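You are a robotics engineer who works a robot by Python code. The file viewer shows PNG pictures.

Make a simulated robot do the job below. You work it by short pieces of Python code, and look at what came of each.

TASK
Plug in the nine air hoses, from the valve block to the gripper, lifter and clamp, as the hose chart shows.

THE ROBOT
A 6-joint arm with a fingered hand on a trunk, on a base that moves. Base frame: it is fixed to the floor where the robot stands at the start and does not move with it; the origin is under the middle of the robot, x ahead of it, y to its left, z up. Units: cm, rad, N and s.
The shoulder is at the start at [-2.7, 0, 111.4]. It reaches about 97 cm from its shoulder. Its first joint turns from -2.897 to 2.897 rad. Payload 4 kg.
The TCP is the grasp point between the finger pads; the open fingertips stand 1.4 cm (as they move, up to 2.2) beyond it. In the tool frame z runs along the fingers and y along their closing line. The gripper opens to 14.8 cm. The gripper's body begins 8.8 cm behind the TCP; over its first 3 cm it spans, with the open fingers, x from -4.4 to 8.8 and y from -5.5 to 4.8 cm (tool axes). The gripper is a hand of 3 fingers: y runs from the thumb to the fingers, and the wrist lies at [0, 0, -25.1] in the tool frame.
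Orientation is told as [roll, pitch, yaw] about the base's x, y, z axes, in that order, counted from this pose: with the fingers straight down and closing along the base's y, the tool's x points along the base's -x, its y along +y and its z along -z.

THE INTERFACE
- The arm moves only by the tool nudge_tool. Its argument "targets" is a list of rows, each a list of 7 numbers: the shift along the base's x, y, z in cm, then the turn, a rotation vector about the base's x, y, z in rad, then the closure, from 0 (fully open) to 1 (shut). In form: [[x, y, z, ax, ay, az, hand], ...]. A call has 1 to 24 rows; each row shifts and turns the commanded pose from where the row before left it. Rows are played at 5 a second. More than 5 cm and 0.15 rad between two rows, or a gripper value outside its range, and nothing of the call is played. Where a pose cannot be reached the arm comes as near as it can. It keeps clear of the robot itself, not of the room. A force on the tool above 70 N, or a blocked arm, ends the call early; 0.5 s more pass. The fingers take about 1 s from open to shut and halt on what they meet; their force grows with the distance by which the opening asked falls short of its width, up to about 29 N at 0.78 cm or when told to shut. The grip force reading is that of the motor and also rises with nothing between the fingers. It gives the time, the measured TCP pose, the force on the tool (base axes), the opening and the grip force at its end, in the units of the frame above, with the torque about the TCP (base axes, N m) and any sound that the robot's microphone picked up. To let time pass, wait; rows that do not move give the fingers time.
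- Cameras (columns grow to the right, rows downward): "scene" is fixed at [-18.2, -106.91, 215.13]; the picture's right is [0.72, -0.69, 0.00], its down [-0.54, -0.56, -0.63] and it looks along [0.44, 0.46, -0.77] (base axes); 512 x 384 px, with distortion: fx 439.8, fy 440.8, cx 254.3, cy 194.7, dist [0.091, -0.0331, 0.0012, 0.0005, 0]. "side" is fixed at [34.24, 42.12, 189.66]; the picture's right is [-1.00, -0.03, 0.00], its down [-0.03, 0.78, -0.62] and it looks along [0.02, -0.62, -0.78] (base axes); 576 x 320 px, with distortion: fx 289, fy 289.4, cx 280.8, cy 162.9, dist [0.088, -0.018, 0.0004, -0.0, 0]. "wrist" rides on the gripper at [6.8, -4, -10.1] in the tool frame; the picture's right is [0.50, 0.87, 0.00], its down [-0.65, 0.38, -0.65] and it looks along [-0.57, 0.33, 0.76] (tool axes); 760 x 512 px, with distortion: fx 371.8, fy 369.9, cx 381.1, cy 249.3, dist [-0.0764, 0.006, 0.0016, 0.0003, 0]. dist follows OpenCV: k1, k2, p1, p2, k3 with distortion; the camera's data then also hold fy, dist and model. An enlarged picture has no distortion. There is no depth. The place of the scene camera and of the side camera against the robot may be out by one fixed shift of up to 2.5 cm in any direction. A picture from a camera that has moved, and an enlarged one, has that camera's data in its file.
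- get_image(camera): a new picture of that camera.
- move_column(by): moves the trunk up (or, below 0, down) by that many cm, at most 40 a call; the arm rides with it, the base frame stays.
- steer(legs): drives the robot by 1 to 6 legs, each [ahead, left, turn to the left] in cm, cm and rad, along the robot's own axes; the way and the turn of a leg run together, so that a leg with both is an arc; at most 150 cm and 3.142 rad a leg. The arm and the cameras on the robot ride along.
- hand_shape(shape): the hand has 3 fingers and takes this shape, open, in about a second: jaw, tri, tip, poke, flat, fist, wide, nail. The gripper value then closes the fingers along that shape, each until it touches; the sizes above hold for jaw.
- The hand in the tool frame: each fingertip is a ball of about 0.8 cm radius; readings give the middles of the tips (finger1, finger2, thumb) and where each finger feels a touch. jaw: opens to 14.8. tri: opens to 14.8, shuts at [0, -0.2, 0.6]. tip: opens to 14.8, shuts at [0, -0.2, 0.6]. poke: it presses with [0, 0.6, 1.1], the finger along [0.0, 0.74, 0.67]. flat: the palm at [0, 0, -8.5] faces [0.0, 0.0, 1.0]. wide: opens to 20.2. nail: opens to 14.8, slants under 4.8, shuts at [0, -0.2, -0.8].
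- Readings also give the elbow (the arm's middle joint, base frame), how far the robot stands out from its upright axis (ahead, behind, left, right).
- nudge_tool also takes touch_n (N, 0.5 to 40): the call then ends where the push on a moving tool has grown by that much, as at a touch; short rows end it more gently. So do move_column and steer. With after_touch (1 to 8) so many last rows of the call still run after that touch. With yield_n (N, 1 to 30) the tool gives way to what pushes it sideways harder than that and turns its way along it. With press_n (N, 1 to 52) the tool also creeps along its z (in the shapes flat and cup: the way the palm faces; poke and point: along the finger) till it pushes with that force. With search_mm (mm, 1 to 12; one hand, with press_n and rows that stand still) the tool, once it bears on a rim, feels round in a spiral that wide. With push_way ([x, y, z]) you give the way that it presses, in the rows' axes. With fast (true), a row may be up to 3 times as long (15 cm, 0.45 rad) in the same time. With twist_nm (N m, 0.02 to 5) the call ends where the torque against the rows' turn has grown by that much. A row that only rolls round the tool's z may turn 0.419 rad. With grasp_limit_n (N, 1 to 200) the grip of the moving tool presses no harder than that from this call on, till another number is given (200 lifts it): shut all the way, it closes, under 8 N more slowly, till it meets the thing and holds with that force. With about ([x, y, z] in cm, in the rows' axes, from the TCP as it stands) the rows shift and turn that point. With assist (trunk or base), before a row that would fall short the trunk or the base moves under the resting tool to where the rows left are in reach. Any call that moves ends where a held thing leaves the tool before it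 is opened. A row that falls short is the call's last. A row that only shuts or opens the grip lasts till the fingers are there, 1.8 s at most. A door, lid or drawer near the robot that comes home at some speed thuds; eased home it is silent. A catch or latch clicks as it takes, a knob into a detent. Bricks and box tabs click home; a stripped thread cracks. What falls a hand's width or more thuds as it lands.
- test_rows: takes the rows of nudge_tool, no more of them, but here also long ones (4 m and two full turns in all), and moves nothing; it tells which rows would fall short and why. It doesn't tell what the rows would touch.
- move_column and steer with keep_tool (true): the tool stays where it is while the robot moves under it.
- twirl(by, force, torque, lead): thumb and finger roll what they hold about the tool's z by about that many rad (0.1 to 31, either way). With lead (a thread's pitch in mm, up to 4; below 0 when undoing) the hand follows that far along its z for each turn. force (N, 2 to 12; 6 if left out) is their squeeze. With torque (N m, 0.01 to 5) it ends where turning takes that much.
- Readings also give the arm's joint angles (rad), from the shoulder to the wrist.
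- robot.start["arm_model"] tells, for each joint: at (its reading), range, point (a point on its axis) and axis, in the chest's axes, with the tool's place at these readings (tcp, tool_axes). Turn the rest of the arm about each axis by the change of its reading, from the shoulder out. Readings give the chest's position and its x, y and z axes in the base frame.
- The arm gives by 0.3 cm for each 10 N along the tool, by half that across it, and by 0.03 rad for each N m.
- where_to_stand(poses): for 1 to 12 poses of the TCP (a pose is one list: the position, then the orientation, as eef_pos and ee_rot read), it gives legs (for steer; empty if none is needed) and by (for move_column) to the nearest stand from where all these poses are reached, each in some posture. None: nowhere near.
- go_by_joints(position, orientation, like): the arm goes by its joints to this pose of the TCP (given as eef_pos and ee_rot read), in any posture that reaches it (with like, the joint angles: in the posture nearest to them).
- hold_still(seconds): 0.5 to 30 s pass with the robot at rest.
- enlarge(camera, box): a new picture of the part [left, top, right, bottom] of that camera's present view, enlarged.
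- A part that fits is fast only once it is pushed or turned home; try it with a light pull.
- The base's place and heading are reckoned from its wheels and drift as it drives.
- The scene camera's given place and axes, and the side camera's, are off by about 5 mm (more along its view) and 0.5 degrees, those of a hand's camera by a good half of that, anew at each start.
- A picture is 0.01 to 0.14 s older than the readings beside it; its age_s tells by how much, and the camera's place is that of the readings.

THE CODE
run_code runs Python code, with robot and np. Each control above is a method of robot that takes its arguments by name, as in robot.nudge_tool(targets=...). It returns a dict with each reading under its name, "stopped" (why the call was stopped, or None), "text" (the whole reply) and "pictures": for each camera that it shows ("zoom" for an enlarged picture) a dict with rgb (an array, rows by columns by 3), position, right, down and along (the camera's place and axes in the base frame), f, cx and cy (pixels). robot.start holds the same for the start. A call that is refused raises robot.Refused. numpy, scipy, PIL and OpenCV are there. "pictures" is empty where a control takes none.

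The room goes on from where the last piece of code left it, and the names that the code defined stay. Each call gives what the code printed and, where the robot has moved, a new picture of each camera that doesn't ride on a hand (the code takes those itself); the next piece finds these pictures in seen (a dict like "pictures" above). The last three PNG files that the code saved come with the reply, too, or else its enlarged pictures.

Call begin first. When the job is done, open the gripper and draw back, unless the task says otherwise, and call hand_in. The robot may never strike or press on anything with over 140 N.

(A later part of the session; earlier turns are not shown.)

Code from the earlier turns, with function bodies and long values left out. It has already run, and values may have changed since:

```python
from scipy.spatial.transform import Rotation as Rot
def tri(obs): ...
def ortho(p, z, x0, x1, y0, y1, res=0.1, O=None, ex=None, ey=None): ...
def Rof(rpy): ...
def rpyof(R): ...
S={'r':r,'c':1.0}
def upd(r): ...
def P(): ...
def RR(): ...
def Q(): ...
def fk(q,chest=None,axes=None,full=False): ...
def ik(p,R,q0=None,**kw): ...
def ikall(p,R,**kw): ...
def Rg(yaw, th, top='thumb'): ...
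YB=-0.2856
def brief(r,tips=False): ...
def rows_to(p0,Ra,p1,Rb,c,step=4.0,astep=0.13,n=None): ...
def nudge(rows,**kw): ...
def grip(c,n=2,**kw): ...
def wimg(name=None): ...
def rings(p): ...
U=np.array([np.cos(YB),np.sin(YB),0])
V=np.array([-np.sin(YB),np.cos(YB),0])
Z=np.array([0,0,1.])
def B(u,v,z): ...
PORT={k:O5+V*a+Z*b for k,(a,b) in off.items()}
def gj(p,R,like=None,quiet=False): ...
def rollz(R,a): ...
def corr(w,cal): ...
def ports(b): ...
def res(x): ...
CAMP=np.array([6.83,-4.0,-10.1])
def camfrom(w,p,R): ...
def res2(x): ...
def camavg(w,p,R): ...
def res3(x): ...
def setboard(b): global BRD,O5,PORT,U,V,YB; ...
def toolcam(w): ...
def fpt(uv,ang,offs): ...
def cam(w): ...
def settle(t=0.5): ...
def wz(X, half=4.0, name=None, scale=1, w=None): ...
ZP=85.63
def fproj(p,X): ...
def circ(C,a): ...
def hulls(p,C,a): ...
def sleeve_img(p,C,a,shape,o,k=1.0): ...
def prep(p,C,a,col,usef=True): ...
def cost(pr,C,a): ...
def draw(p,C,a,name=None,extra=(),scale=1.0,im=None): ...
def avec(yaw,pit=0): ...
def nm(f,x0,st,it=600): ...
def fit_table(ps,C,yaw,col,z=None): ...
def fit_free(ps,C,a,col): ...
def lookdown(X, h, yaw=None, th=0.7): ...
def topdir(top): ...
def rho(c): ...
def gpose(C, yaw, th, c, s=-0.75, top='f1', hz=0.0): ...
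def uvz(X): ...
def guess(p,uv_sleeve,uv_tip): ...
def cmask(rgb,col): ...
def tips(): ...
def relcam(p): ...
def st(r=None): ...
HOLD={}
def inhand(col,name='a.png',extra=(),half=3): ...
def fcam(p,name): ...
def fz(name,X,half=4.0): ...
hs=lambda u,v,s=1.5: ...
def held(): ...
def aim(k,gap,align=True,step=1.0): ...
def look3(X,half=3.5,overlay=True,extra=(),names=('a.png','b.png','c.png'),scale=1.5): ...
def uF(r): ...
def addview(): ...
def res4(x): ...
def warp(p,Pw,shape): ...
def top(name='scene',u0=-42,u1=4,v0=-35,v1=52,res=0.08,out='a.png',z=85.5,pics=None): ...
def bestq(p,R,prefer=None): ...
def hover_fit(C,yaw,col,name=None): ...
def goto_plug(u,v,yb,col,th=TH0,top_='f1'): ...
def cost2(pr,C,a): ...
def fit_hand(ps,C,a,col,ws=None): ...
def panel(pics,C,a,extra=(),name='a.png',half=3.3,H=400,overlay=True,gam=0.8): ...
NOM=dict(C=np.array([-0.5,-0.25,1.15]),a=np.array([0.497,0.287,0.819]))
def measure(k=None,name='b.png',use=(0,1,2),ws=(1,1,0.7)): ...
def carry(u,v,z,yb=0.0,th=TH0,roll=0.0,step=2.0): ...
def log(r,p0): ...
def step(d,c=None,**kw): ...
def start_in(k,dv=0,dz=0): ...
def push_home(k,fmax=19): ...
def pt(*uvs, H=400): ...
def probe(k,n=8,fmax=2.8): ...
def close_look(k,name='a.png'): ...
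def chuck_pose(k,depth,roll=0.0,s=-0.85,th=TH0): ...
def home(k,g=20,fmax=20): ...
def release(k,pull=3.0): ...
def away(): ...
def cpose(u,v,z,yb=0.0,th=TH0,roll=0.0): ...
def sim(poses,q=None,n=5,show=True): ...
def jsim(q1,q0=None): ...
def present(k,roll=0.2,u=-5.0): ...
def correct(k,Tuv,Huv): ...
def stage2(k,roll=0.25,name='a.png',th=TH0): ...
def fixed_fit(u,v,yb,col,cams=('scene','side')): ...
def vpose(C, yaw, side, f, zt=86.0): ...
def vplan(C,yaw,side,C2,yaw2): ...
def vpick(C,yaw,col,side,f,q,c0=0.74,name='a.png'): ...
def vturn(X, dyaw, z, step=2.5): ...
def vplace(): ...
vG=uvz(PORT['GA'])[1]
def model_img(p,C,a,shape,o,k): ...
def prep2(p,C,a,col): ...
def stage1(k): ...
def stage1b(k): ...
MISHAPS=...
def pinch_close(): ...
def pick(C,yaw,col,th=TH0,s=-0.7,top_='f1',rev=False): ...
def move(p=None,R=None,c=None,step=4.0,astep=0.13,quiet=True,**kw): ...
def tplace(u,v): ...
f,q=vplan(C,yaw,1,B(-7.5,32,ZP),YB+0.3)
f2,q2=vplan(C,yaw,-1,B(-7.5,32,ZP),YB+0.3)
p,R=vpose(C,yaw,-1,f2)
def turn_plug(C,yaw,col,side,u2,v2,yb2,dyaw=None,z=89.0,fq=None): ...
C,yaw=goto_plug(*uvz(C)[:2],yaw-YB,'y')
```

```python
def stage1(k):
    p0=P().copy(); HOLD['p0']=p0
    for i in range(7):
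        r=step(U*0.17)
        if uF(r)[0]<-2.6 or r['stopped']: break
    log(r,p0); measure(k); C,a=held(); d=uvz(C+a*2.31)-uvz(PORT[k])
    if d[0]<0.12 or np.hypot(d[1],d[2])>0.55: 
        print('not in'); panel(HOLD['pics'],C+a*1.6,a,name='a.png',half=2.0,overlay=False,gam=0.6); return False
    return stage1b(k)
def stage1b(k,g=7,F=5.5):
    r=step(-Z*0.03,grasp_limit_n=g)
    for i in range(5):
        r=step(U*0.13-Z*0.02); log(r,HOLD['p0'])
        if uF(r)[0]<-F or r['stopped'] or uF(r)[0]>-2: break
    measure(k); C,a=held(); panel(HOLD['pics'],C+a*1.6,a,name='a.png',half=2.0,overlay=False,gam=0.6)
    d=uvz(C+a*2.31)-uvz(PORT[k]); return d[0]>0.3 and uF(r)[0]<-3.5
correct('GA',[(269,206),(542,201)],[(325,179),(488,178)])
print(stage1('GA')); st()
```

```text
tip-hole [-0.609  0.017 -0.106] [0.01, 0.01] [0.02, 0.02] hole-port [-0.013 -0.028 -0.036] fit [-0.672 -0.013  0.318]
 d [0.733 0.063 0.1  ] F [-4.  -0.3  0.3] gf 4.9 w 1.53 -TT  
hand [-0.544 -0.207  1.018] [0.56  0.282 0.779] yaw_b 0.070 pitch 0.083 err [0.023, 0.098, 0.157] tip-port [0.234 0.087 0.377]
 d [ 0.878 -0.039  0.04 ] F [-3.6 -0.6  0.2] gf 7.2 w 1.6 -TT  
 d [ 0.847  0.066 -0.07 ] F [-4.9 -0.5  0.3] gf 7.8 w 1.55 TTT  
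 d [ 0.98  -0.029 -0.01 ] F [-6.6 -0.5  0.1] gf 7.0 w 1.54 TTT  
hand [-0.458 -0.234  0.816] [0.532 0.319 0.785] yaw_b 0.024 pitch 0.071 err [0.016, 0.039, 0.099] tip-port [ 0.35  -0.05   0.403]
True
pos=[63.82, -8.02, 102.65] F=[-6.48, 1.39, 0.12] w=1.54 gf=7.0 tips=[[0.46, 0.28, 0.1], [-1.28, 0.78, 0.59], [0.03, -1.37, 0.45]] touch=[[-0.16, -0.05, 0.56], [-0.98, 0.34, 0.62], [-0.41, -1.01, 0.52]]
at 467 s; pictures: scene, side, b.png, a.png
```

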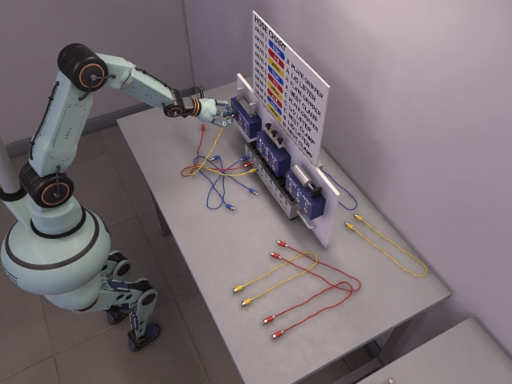

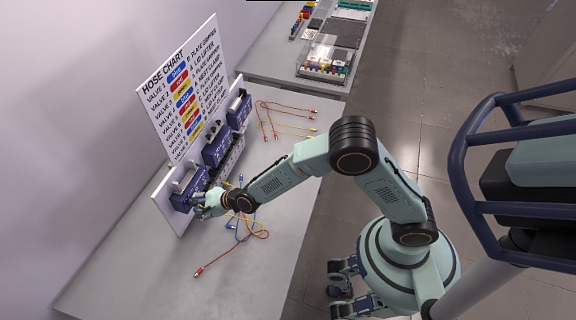

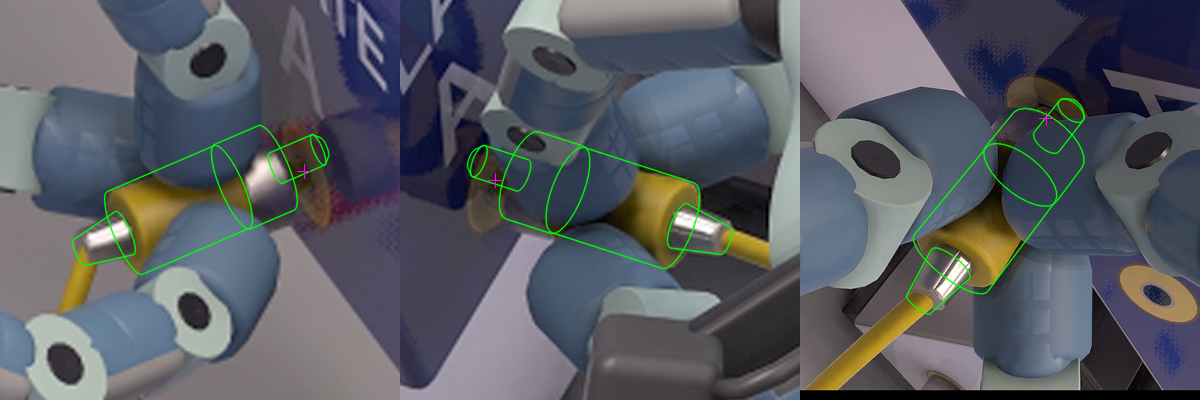

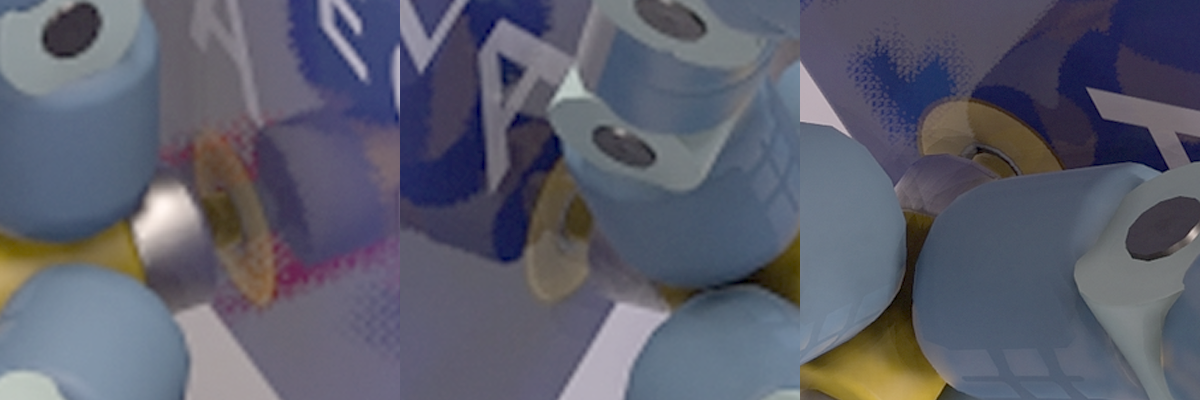

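```python
print(stage2('GA',roll=0.0,th=1.1))
```

```text
d [ 0.918  0.004 -0.06 ] F [-2.6 -1.2  0.5] gf 6.6 w 1.48 TTT  
 d [ 0.808 -0.05  -0.02 ] F [ 0.3 -0.2  0.2] gf 0.1 w 2.62   
loose [ 0.364 -0.074  0.197] yaw_b -0.008 pitch 0.093 [0.036, 0.091, 0.24]
 d [ 0.102 -0.095  0.13 ] F [ 2.1 -0.3  1.5] gf 20.2 w 1.27 TTT  
[[1.13, 0.7, 0.52], [-1.28, 0.64, 0.5], [0.0, -1.22, 0.51]]
 d [ 0.023 -0.181  0.19 ] F [-4.3 -0.   3.5] gf 20.2 w 1.26 TTT  
 d [0.336 0.028 0.19 ] F [-9.6 -0.3  1.4] gf 19.9 w 1.26 TTT  
 d [0.655 0.009 0.23 ] F [-11.2   0.7   1. ] gf 20.4 w 1.25 TTT  
 d [ 0.841 -0.228  0.22 ] F [-12.    0.5   1.1] gf 20.1 w 1.26 TTT  snap
 d [ 0.876 -0.207  0.21 ] F [-16.8  -0.4   2.9] gf 20.0 w 1.26 TTT  
 d [ 0.876 -0.207  0.21 ] F [-16.8  -0.4   2.9] gf 20.0 w 1.26 TTT  
pull test d [ 0.629 -0.009  0.26 ] F [ 3.7  0.8 -0.2] gf 20.1 w 1.24 TTT  
 d [-0.458 -0.179  0.6  ] F [-0.8  0.1  0.1] gf 0.1 w 2.73   
 d [-2.78  -0.167  4.5  ] F [0.3 0.2 0.1] gf 0.1 w 3.09   
True
at 486 s; pictures: scene, side, a.png, c.png
```

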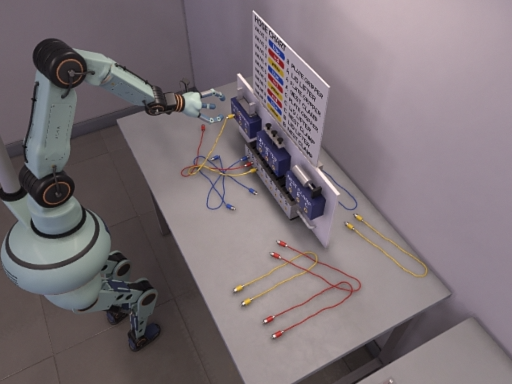

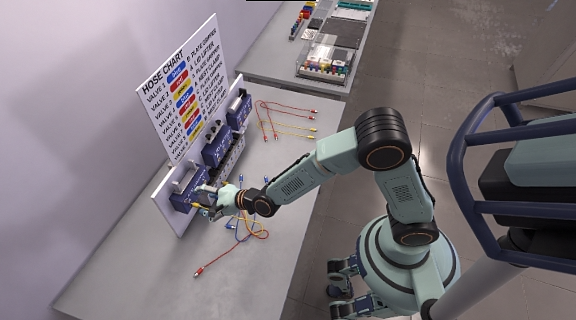

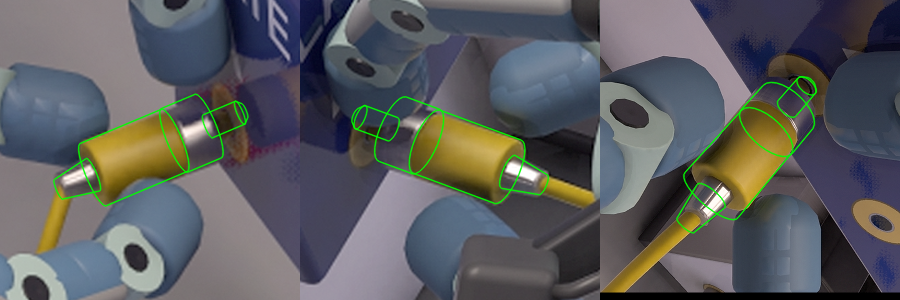

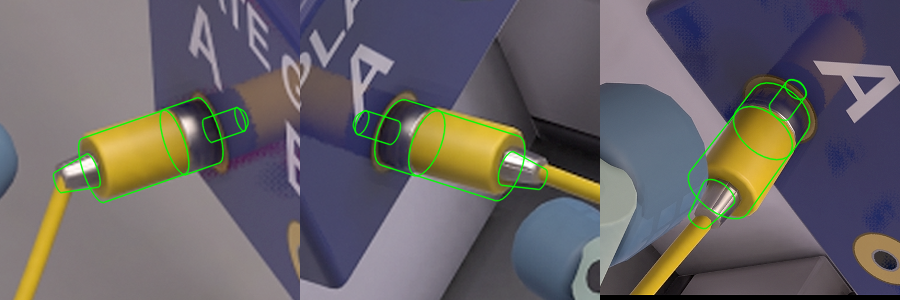

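```python
DONE=['V1','V2','V3','GA']
move(P()-U*3+Z*3); away()
X=B(-12,20,90); HOLD['pics']=[fz('scene',X,20),fz('side',X,20)]; panel(HOLD['pics'],X,U,name='a.png',half=18,H=600,overlay=False)
```

```text
at 490 s; pictures: scene, side, a.png
```

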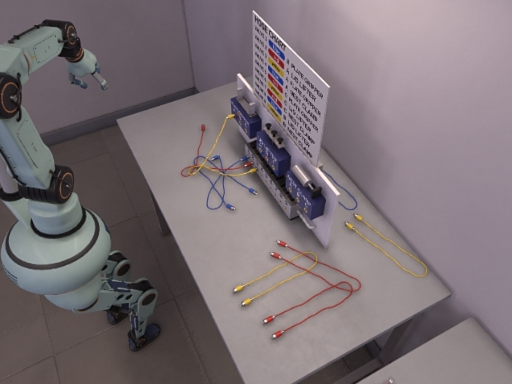

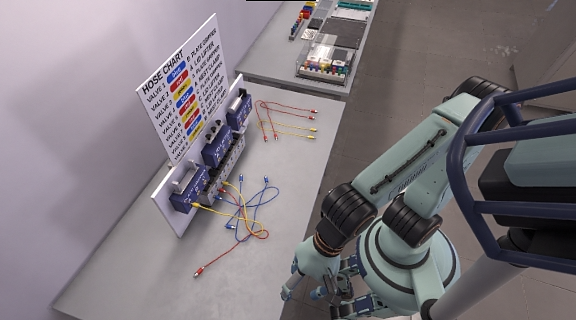

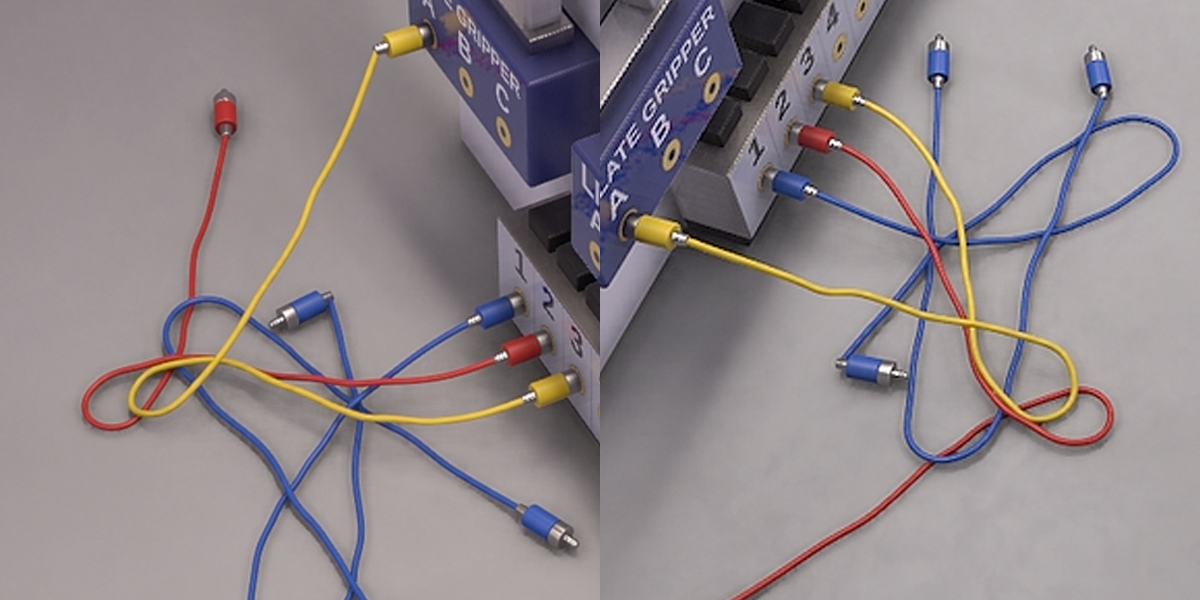

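```python
C,yaw=fixed_fit(-10.3,22.8,-2.9,'b')
p,R=vpose(C,yaw,1,'f2'); sols=ikall(p+V*9+Z*10,R); print(sols)
q=[s for s in sols if abs(s[4])<1][0]; print('q7 after turn',q[6]-2.6, 'cam',uvz(p+R@CAMP))
```

```text
fixed fit [-10.881  22.981  85.63 ] yaw_b -3.00 err 0.17
[array([-0.013,  0.615,  0.   ,  1.342, -0.002,  1.041,  0.693])]
q7 after turn -1.9070061245700418 cam [-12.067  31.232  96.7  ]
at 490 s; pictures: 716_zoom.png, 717_zoom.png
```

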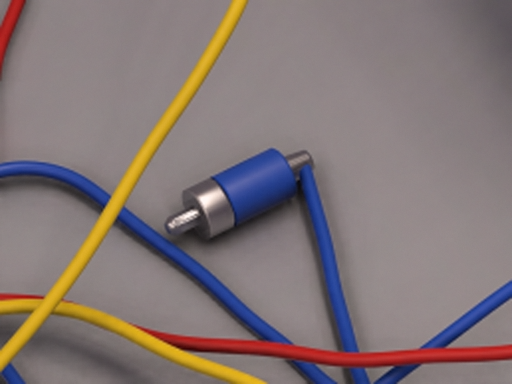

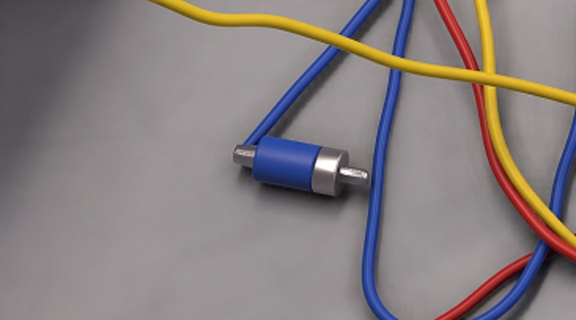

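```python
grip(0.78,1); gj(p+V*11+Z*12-U*3,R,like=q,quiet=True); move(p+V*11+Z*2.0,R,step=2.5)
r=move(p+Z*2.0,R,step=1.0,touch_n=3); settle(); st()
C,yaw,e=hover_fit(C,yaw,'b','a.png')
X=C+Z*6; HOLD['pics']=[fz('scene',X,12),fz('side',X,12)]; panel(HOLD['pics'],X,U,name='b.png',half=11,H=500,overlay=False)
```

```text
pos=[54.73, -7.99, 88.61] F=[-0.14, 0.27, -0.04] w=3.23 gf=0.0 tips=[[2.15, 1.22, 0.56], [-2.11, 1.27, 0.56], [0.09, -2.35, 0.58]] touch=None
plug uvz [-10.771  23.016  85.63 ] yaw_b -3.02 err 0.016
at 501 s; pictures: scene, side, a.png, b.png
```

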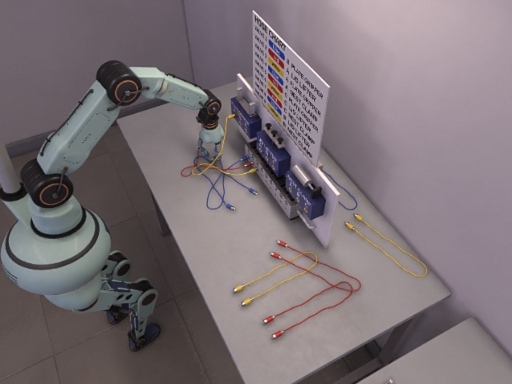

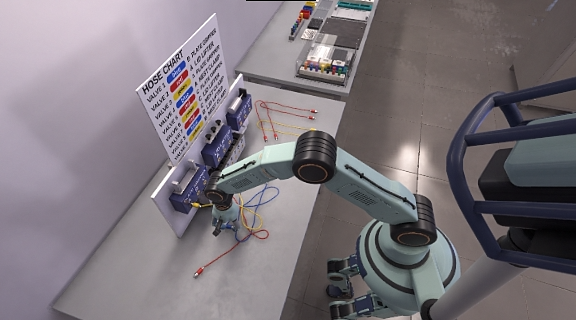

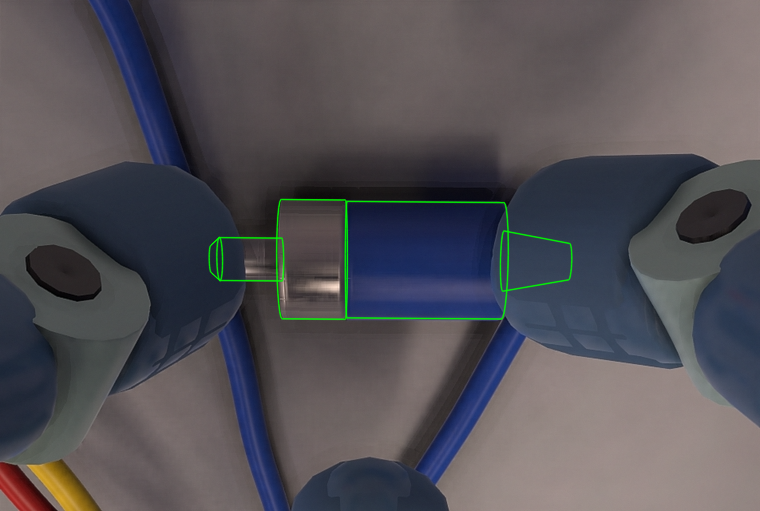

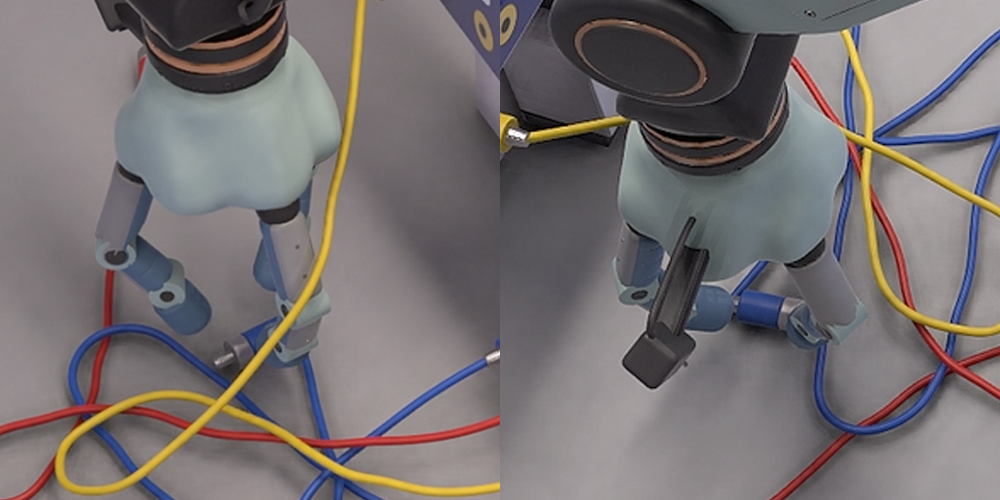

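```python
def vgrab(C,yaw,col,side,f,c0=0.78,shift=0.0):
    p,R=vpose(C+avec(yaw)*shift,yaw,side,f); move(p+Z*1.8,R,c=c0)
    r=nudge(rows_to(P(),RR(),p-Z*0.7,R,c0,step=0.3),touch_n=2.5); print('touch',tips()[:,2],r.get('touch'))
    if not r['stopped'] or tips()[:,2].min()>86.6: print('odd touch'); return None
    r=nudge([[0,0,0,0,0,0,1.0]]*4,press_n=3,push_way=[0,0,-1],grasp_limit_n=6); st()
    HOLD['C']=RR().T@(C-P()); HOLD['a']=RR().T@avec(yaw); HOLD['col']=col; HOLD['z']=P()[2]
    r=move(P()+Z*1.6,step=0.8); settle(); st()
    return S['r']['gripper_width']>0.8
ok=vgrab(C,yaw,'b',1,'f2',shift=-0.1); print(ok)
if ok:
    vturn(B(-9,31,ZP),0.0,88.5,step=1.5); vturn(B(-7.5,33,ZP),2.85,88.8); st()
    C,yaw=vplace(); C,yaw,e=hover_fit(C,yaw,'b','c.png')
    X=C+Z*4-V*6; HOLD['pics']=[fz('scene',X,15),fz('side',X,15)]; panel(HOLD['pics'],X,U,name='b.png',half=14,H=500,overlay=False)
```

```text
touch [85.911 85.849 85.88 ] [[2.16, 0.96, 1.6], None, None]
pos=[55.09, -7.65, 86.68] F=[0.01, -0.22, 2.54] w=1.54 gf=5.8 tips=[[1.41, 0.58, 0.58], [-1.58, 0.91, 0.62], [0.05, -1.46, 0.46]] touch=[[0.76, 0.69, 0.7], [-1.21, 0.59, 0.91], [-0.37, -0.98, 0.69]]
pos=[55.07, -7.79, 87.93] F=[-0.5, -0.08, -0.02] w=1.51 gf=5.8 tips=[[1.41, 0.58, 0.58], [-1.64, 0.95, 0.79], [0.05, -1.46, 0.46]] touch=[[0.77, 0.66, 0.67], [-1.1, 0.51, 0.72], [-0.35, -1.04, 0.61]]
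True
pos=[60.9, -0.39, 88.86] F=[-0.2, 0.4, -0.2] w=1.45 gf=6.0 tips=[[1.01, 0.31, 0.43], [-1.61, 1.08, 0.68], [0.0, -1.26, 0.5]] touch=[[0.76, 0.59, 0.77], [-1.15, 0.69, 0.71], [-0.38, -0.95, 0.66]]
down -0.010000000000005116
plug uvz [-9.306 33.058 85.63 ] yaw_b 0.15 err 0.011
at 522 s; pictures: scene, side, c.png, b.png
```

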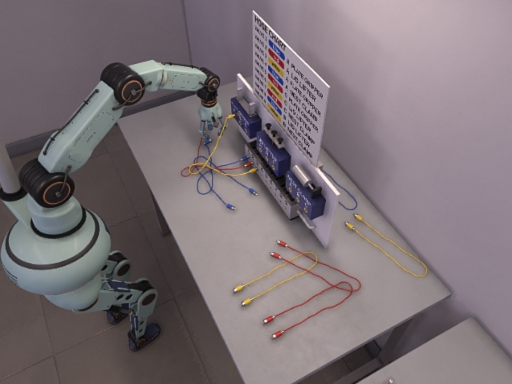

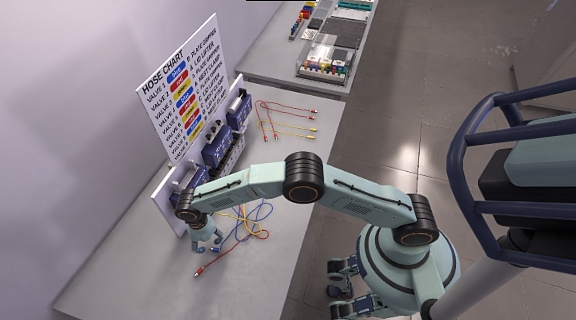

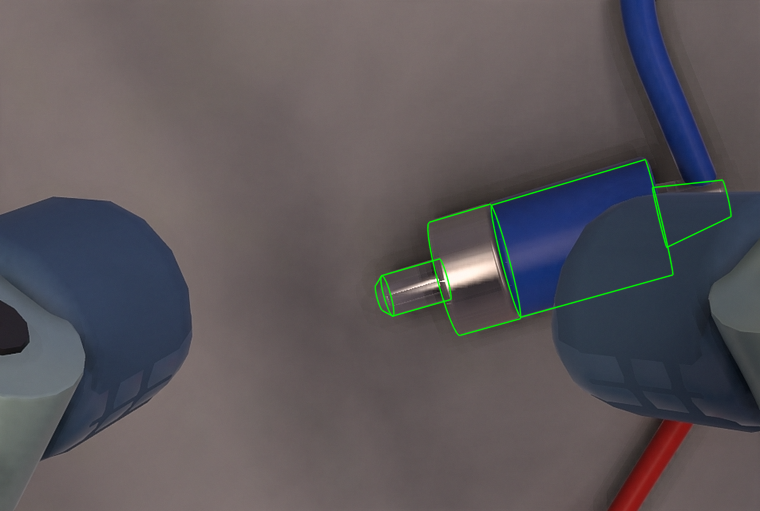

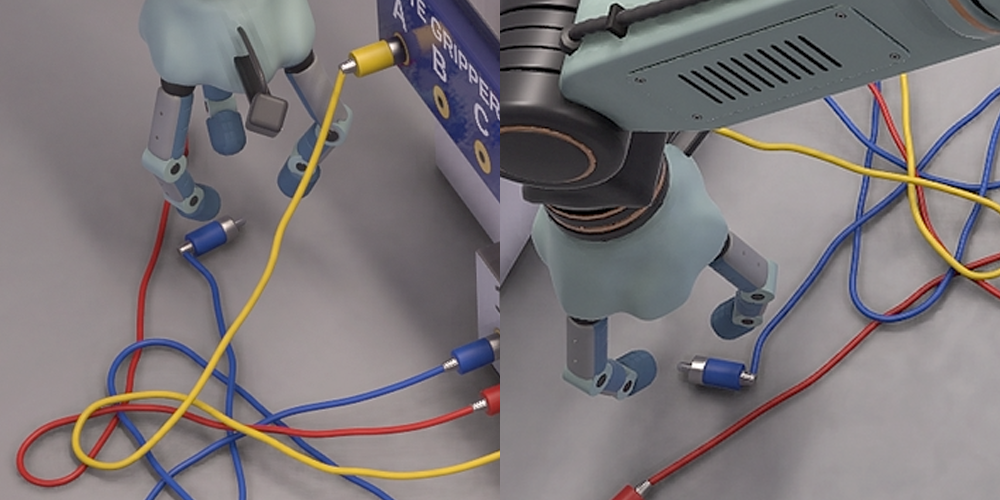

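```python
move(P()+Z*2-U*3+V*5); move(P()+Z*8-U*3)
C,yaw=goto_plug(*uvz(C)[:2],yaw-YB,'b')
res_=pick(C,yaw,'b')
if res_ is not None and S['r']['finger_force']>1.8:
    HOLD.update(C=NOM['C'].copy(),a=NOM['a'].copy())
    vG=uvz(PORT['GB'])[1]
    carry(-11,33,94,0.1); carry(-11,31,102,0); carry(-10,vG,103,0); st(); carry(-6,vG,102,0,roll=0.15); present('GB',roll=0.15)
```

```text
q [-0.094  0.672  0.     2.097  0.302 -0.741  0.949]
plug uvz [-9.344 32.789 85.63 ] yaw_b 0.15 err 0.043
plug uvz [-9.247 32.916 85.63 ] yaw_b 0.14 err 0.036
touch at tips z [88.79  86.126 86.018] None
pos=[58.6, 1.0, 86.75] F=[-0.4, 0.39, 3.11] w=1.6 gf=5.0 tips=[[0.66, 0.32, 0.3], [-1.11, 1.01, 0.49], [-0.04, -1.48, 0.54]] touch=[None, [-0.74, 0.34, 0.7], [-0.43, -1.29, 0.97]]
[87.18  86.089 85.811]
pos=[58.34, 1.01, 88.69] F=[0.16, -0.2, -0.06] w=1.5 gf=3.6 tips=[[0.9, 0.55, 0.47], [-1.08, 1.04, 0.57], [0.01, -1.64, 0.57]] touch=[None, [-0.82, 0.4, 0.64], [-0.4, -1.12, 0.52]]
pos=[54.45, -10.21, 104.01] F=[0.5, 1.0, -0.4] w=1.49 gf=3.0 tips=[[0.9, 0.55, 0.47], [-1.03, 0.91, 0.44], [0.01, -1.64, 0.57]] touch=[None, [-0.84, 0.33, 0.71], [-0.39, -1.06, 0.6]]
hand [-0.322 -0.113  0.987] [0.491 0.431 0.757] yaw_b -0.141 pitch 0.071 err [0.029, 0.105, 0.122] tip-port [-2.62  -0.154  0.377]
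pos=[61.41, -12.59, 102.63] F=[-0.35, 0.27, -0.39] w=1.46 gf=2.5 tips=[[0.9, 0.55, 0.47], [-1.12, 0.91, 0.61], [0.01, -1.64, 0.57]] touch=[None, [-0.86, 0.29, 0.69], [-0.45, -1.08, 0.55]]
[ 0.269  0.36   0.     1.955 -0.796 -0.286  1.906]
hand [-0.34  -0.186  1.021] [0.531 0.402 0.746] yaw_b 0.043 pitch 0.031 err [0.022, 0.132, 0.068] tip-port [-0.5   -0.049  0.241]
at 550 s; pictures: scene, side, b.png, a.png
```

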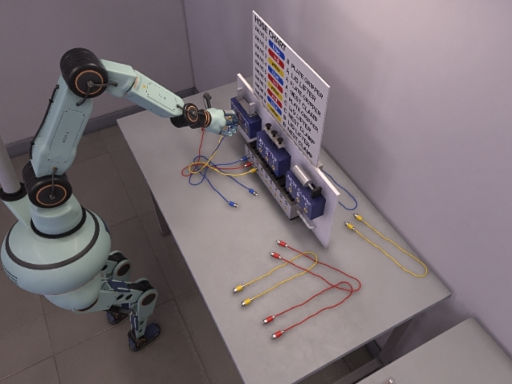

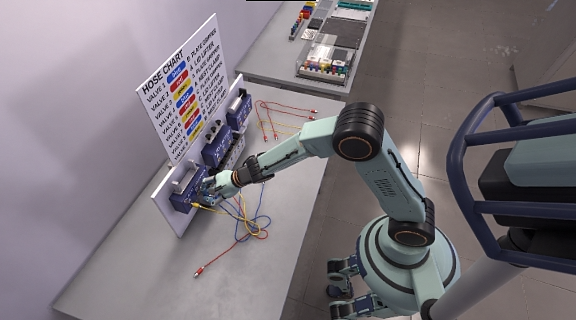

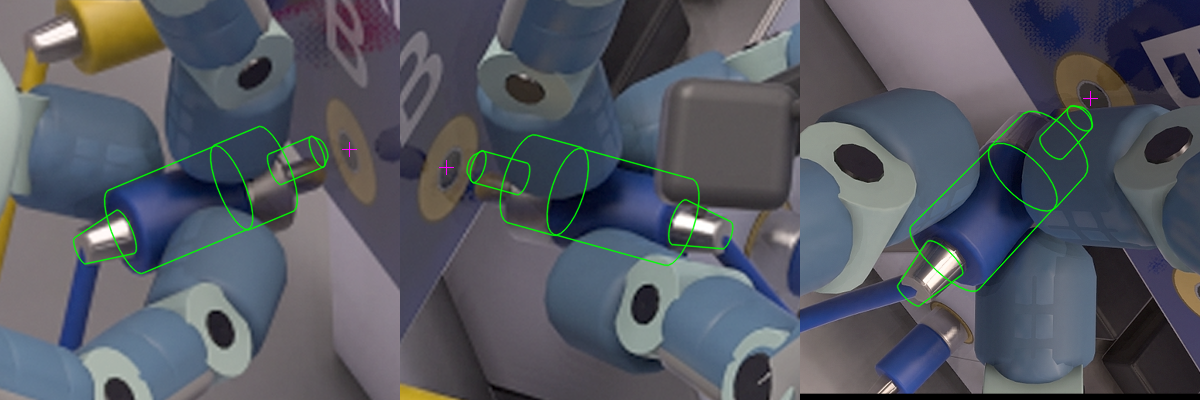

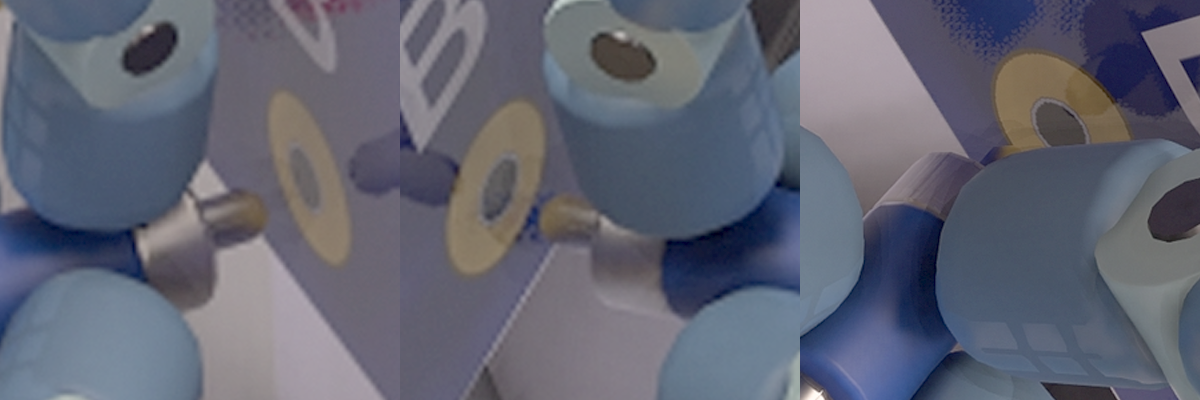

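```python
correct('GB',[(263,212),(545,215)],[(304,178),(499,187)])
ok=stage1('GB'); print(ok); st()
if ok: print(stage2('GB',roll=0.15,th=1.05))
```

```text
tip-hole [-0.461  0.014 -0.268] [0.01, 0.01] [0.01, 0.01] hole-port [-0.03  -0.02  -0.045] fit [-0.5   -0.049  0.241]
 d [ 0.754  0.132 -0.08 ] F [-2.7 -0.8  0.2] gf 4.6 w 1.43 -TT  
hand [-0.433 -0.157  0.848] [0.562 0.4   0.725] yaw_b 0.053 pitch 0.064 err [0.023, 0.167, 0.051] tip-port [0.243 0.028 0.473]
 d [ 0.929 -0.034  0.08 ] F [-4.8 -1.5  0.2] gf 4.8 w 1.44 -TT  
 d [ 0.96  -0.067  0.1  ] F [-4.7 -1.   0.2] gf 4.6 w 1.42 -TT  
 d [ 1.144 -0.053 -0.07 ] F [-3.9 -0.7 -0.1] gf 4.4 w 1.42 -TT  
 d [ 1.247 -0.085  0.05 ] F [-2.3 -0.7  0.5] gf 2.3 w 1.39 -TT  
 d [ 1.384 -0.054  0.01 ] F [-2.   0.   0.1] gf 2.6 w 1.31 TTT  
hand [-1.234 -0.736  0.928] [0.706 0.402 0.583] yaw_b 0.092 pitch 0.267 err [0.049, 0.034, 0.149] tip-port [0.212 0.081 0.236]
False
pos=[62.88, -13.06, 102.83] F=[-1.87, 0.57, 0.12] w=1.31 gf=2.6 tips=[[0.89, 0.48, 0.35], [-1.07, 0.77, 0.6], [0.01, -1.57, 0.57]] touch=[[2.83, 1.68, -0.26], [-0.94, 0.09, 0.87], [-0.51, -1.08, 0.81]]
at 560 s; pictures: scene, side, b.png, a.png
```

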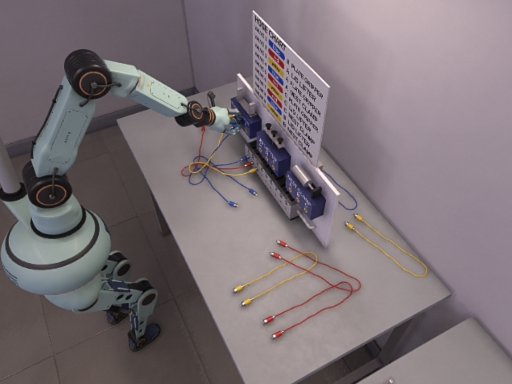

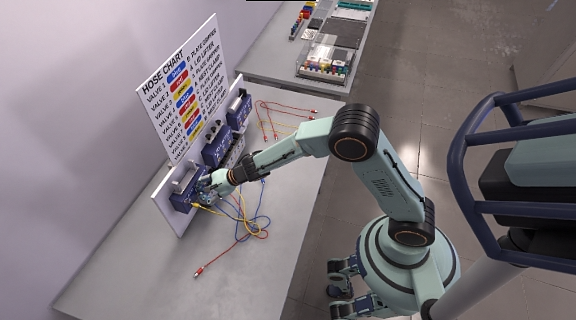

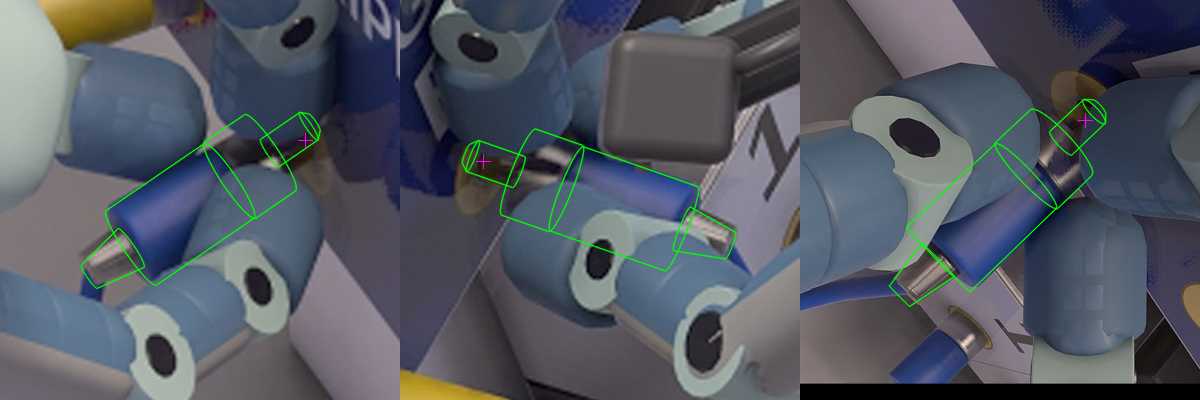

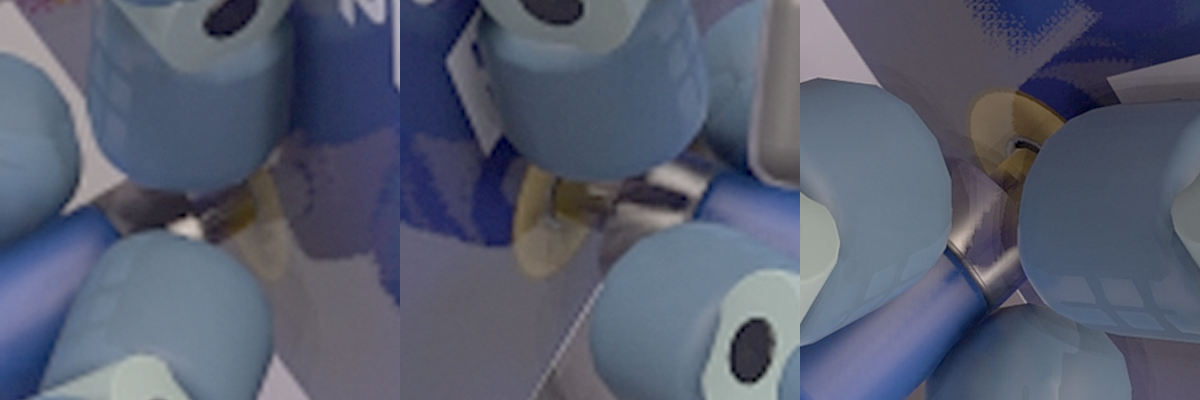

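```python
C,a=held(); r=step(-a*0.3,grasp_limit_n=3); st()
r=nudge([list(-a*0.3)+[0,0,0,S['c']]]*3); r=move(P()-U*2,step=0.5); settle(); st()
C,a=held(); HOLD['pics']=[fz('scene',C,5),fz('side',C,5),relcam(wz(C,4))]; panel(HOLD['pics'],C,a,name='a.png',half=4,overlay=False)
```

```text
pos=[62.74, -13.03, 102.76] F=[0.67, -0.19, 0.07] w=1.04 gf=0.6 tips=[[0.96, 0.61, 0.47], [-0.92, 0.76, 0.42], [-0.01, -1.37, 0.6]] touch=[None, [-1.1, 0.18, 1.41], None]
pos=[60.51, -12.36, 102.55] F=[-0.04, 0.05, 0.31] w=1.36 gf=0.0 tips=[[1.29, 0.64, 0.57], [-1.31, 0.73, 0.53], [-0.01, -1.37, 0.6]] touch=None
at 564 s; pictures: scene, side, a.png
```

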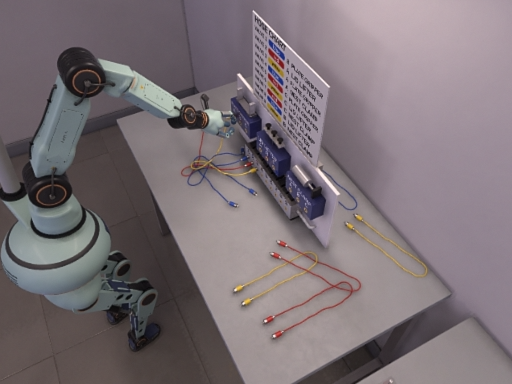

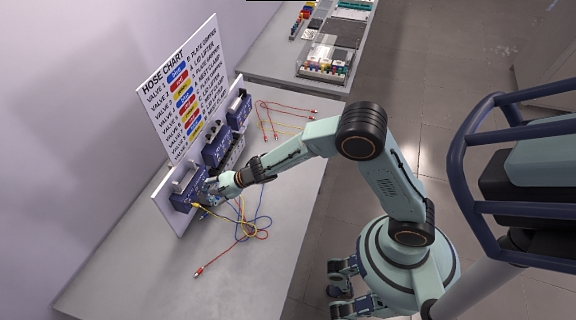

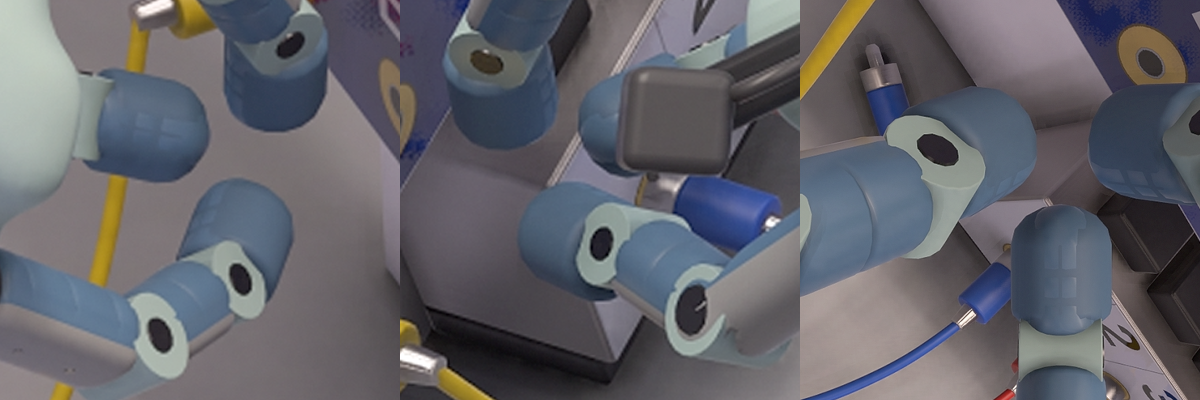

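```python
MISHAPS.append('blue plug (V1 hose) slipped at gripper port B, fell ~16 cm on the table')
move(P()-U*5+Z*4,c=0.7); away()
X=B(-10,20,88); HOLD['pics']=[fz('scene',X,20),fz('side',X,20)]; panel(HOLD['pics'],X,U,name='a.png',half=18,H=600,overlay=False)
top('side',-32,8,-12,50,0.07,'b.png')
```

```text
at 568 s; pictures: scene, side, a.png, b.png
```

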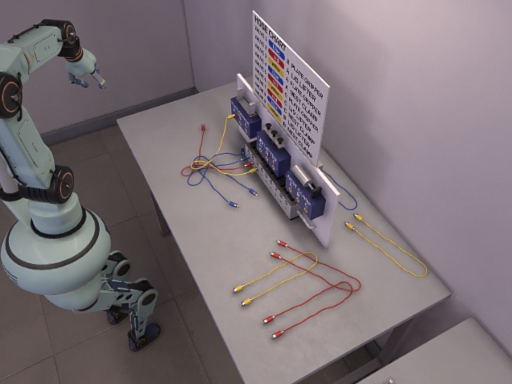

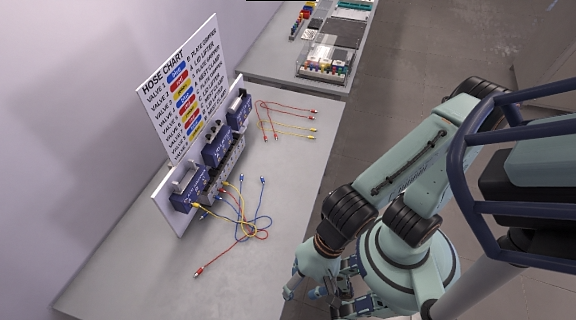

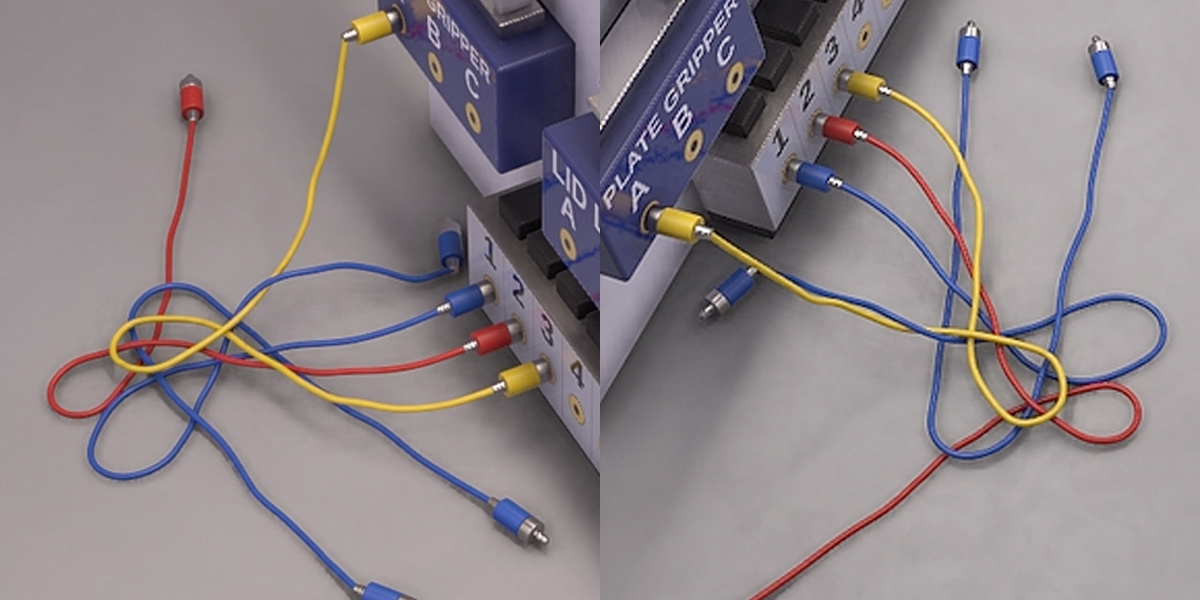

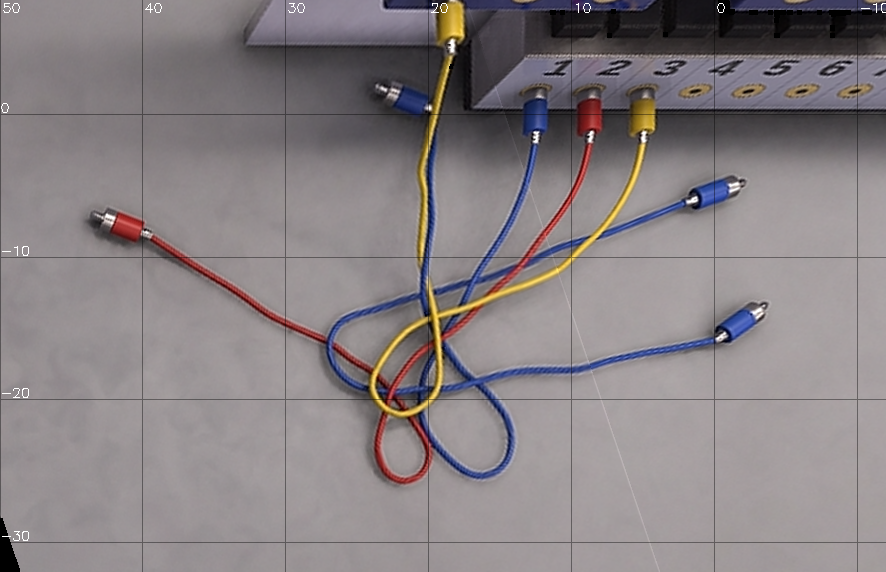

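```python
r=upd(robot.hand_shape(shape='poke')); S['c']=0; print(r['fingertips'],r['gripper_width'])
wimg('b.png')
C,yaw=fixed_fit(1.3,22,1.15,'b')
X=B(0,21,86); HOLD['pics']=[fz('scene',X,9),fz('side',X,9)]; panel(HOLD['pics'],X,U,name='a.png',half=8,H=550,overlay=False,gam=0.6)
for yb in (-0.7,-1.0,-1.3):
    R=Rg(YB+yb,0.85,'thumb'); p=B(-2,18.8,86)-R@np.array([0,0.6,1.1]); print(yb,ikall(p,R),uvz(p+R@CAMP))
```

```text
[[1.51, 0.85, -2.97], [-1.49, 0.93, -3.04], [-0.05, 0.49, 0.47]] 0.0
fixed fit [ 0.97  21.834 85.63 ] yaw_b 1.22 err 0.16
-0.7 [array([-0.027,  0.788,  0.   ,  1.632, -1.525,  0.698, -0.813]), array([-0.027,  0.788,  0.   ,  1.633,  1.616, -0.698,  2.329])] [-10.514  17.041  96.848]
-1.0 [array([-0.064,  0.89 ,  0.   ,  1.39 , -1.175,  0.931, -0.934]), array([-0.064,  0.89 ,  0.   ,  1.391,  1.967, -0.93 ,  2.208])] [-10.653  19.636  96.848]
-1.3 [array([-0.07 ,  1.033,  0.   ,  1.065, -0.938,  1.211, -0.985]), array([-0.07 ,  1.032,  0.   ,  1.066,  2.203, -1.211,  2.157])] [-10.02   22.155  96.848]
at 570 s; pictures: scene, side, b.png, a.png
```

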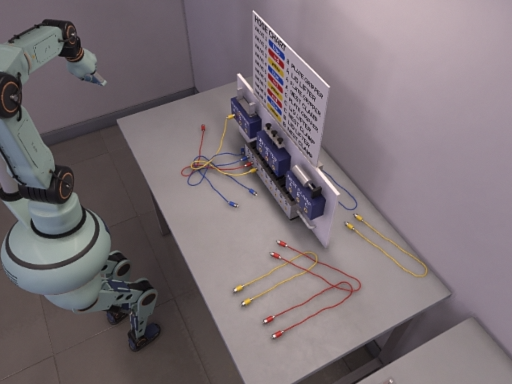

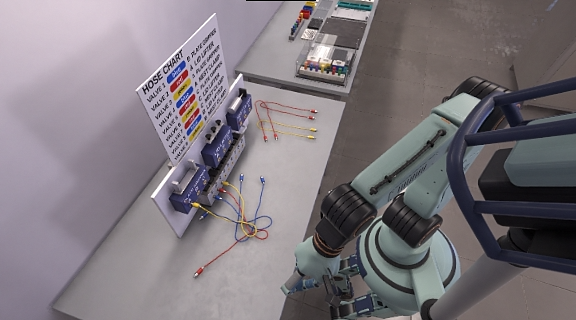

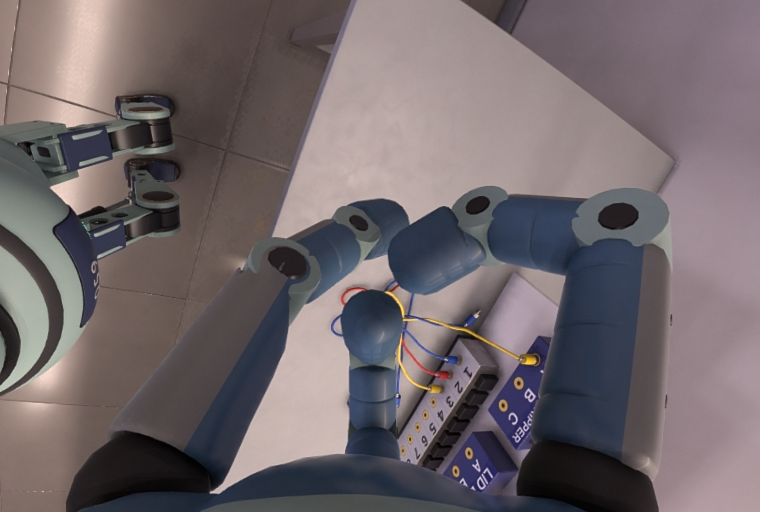

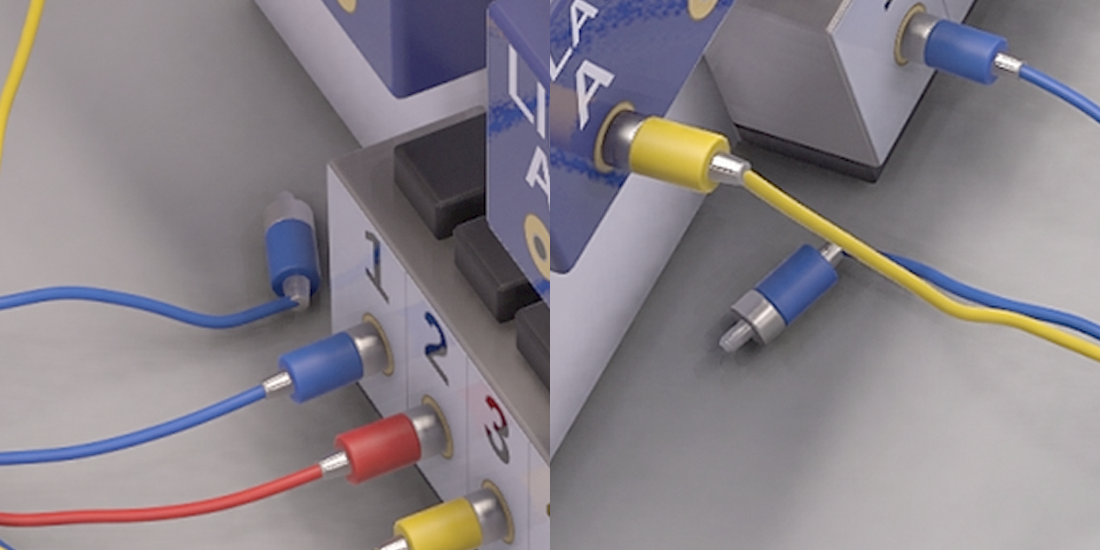

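```python
def curve3(ptsA,ptsB,H):
    pa,pb=[p['panel'] for p in HOLD['pics'][:2]]; Bp=np.array(ptsB,float)-[H,0]
    t=np.linspace(0,len(Bp)-1,120); Bi=np.stack([np.interp(t,np.arange(len(Bp)),Bp[:,i]) for i in (0,1)],1); out=[]
    for a in ptsA:
        c=[tri([(pa,a),(pb,b)]) for b in Bi]; X,e=min(c,key=lambda x:x[1][0]); out.append(X); print(a,uvz(X).round(2),e[0])
    return out
cb=curve3([(295,300),(260,313),(225,322),(160,305),(120,296),(80,292),(40,294),(0,301)],[(838,250),(880,257),(930,280),(980,297),(1040,315),(1099,335)],550)
X=B(-8,22,93); HOLD['pics']=[fz('scene',X,12),fz('side',X,12)]; panel(HOLD['pics'],X,U,name='a.png',half=11,H=550,overlay=False,gam=0.6)
```

```text
(295, 300) [ 0.15 20.04 85.74] 0.01
(260, 313) [-1.   19.94 85.87] 0.01
(225, 322) [-2.1  20.04 85.93] 0.0
(160, 305) [-3.87 20.6  86.97] 0.01
(120, 296) [-4.95 20.89 87.6 ] 0.01
(80, 292) [-6.1  21.11 88.11] 0.01
(40, 294) [-7.27 21.25 88.47] 0.0
(0, 301) [-8.45 21.35 88.67] 0.02
at 570 s; pictures: a.png
```

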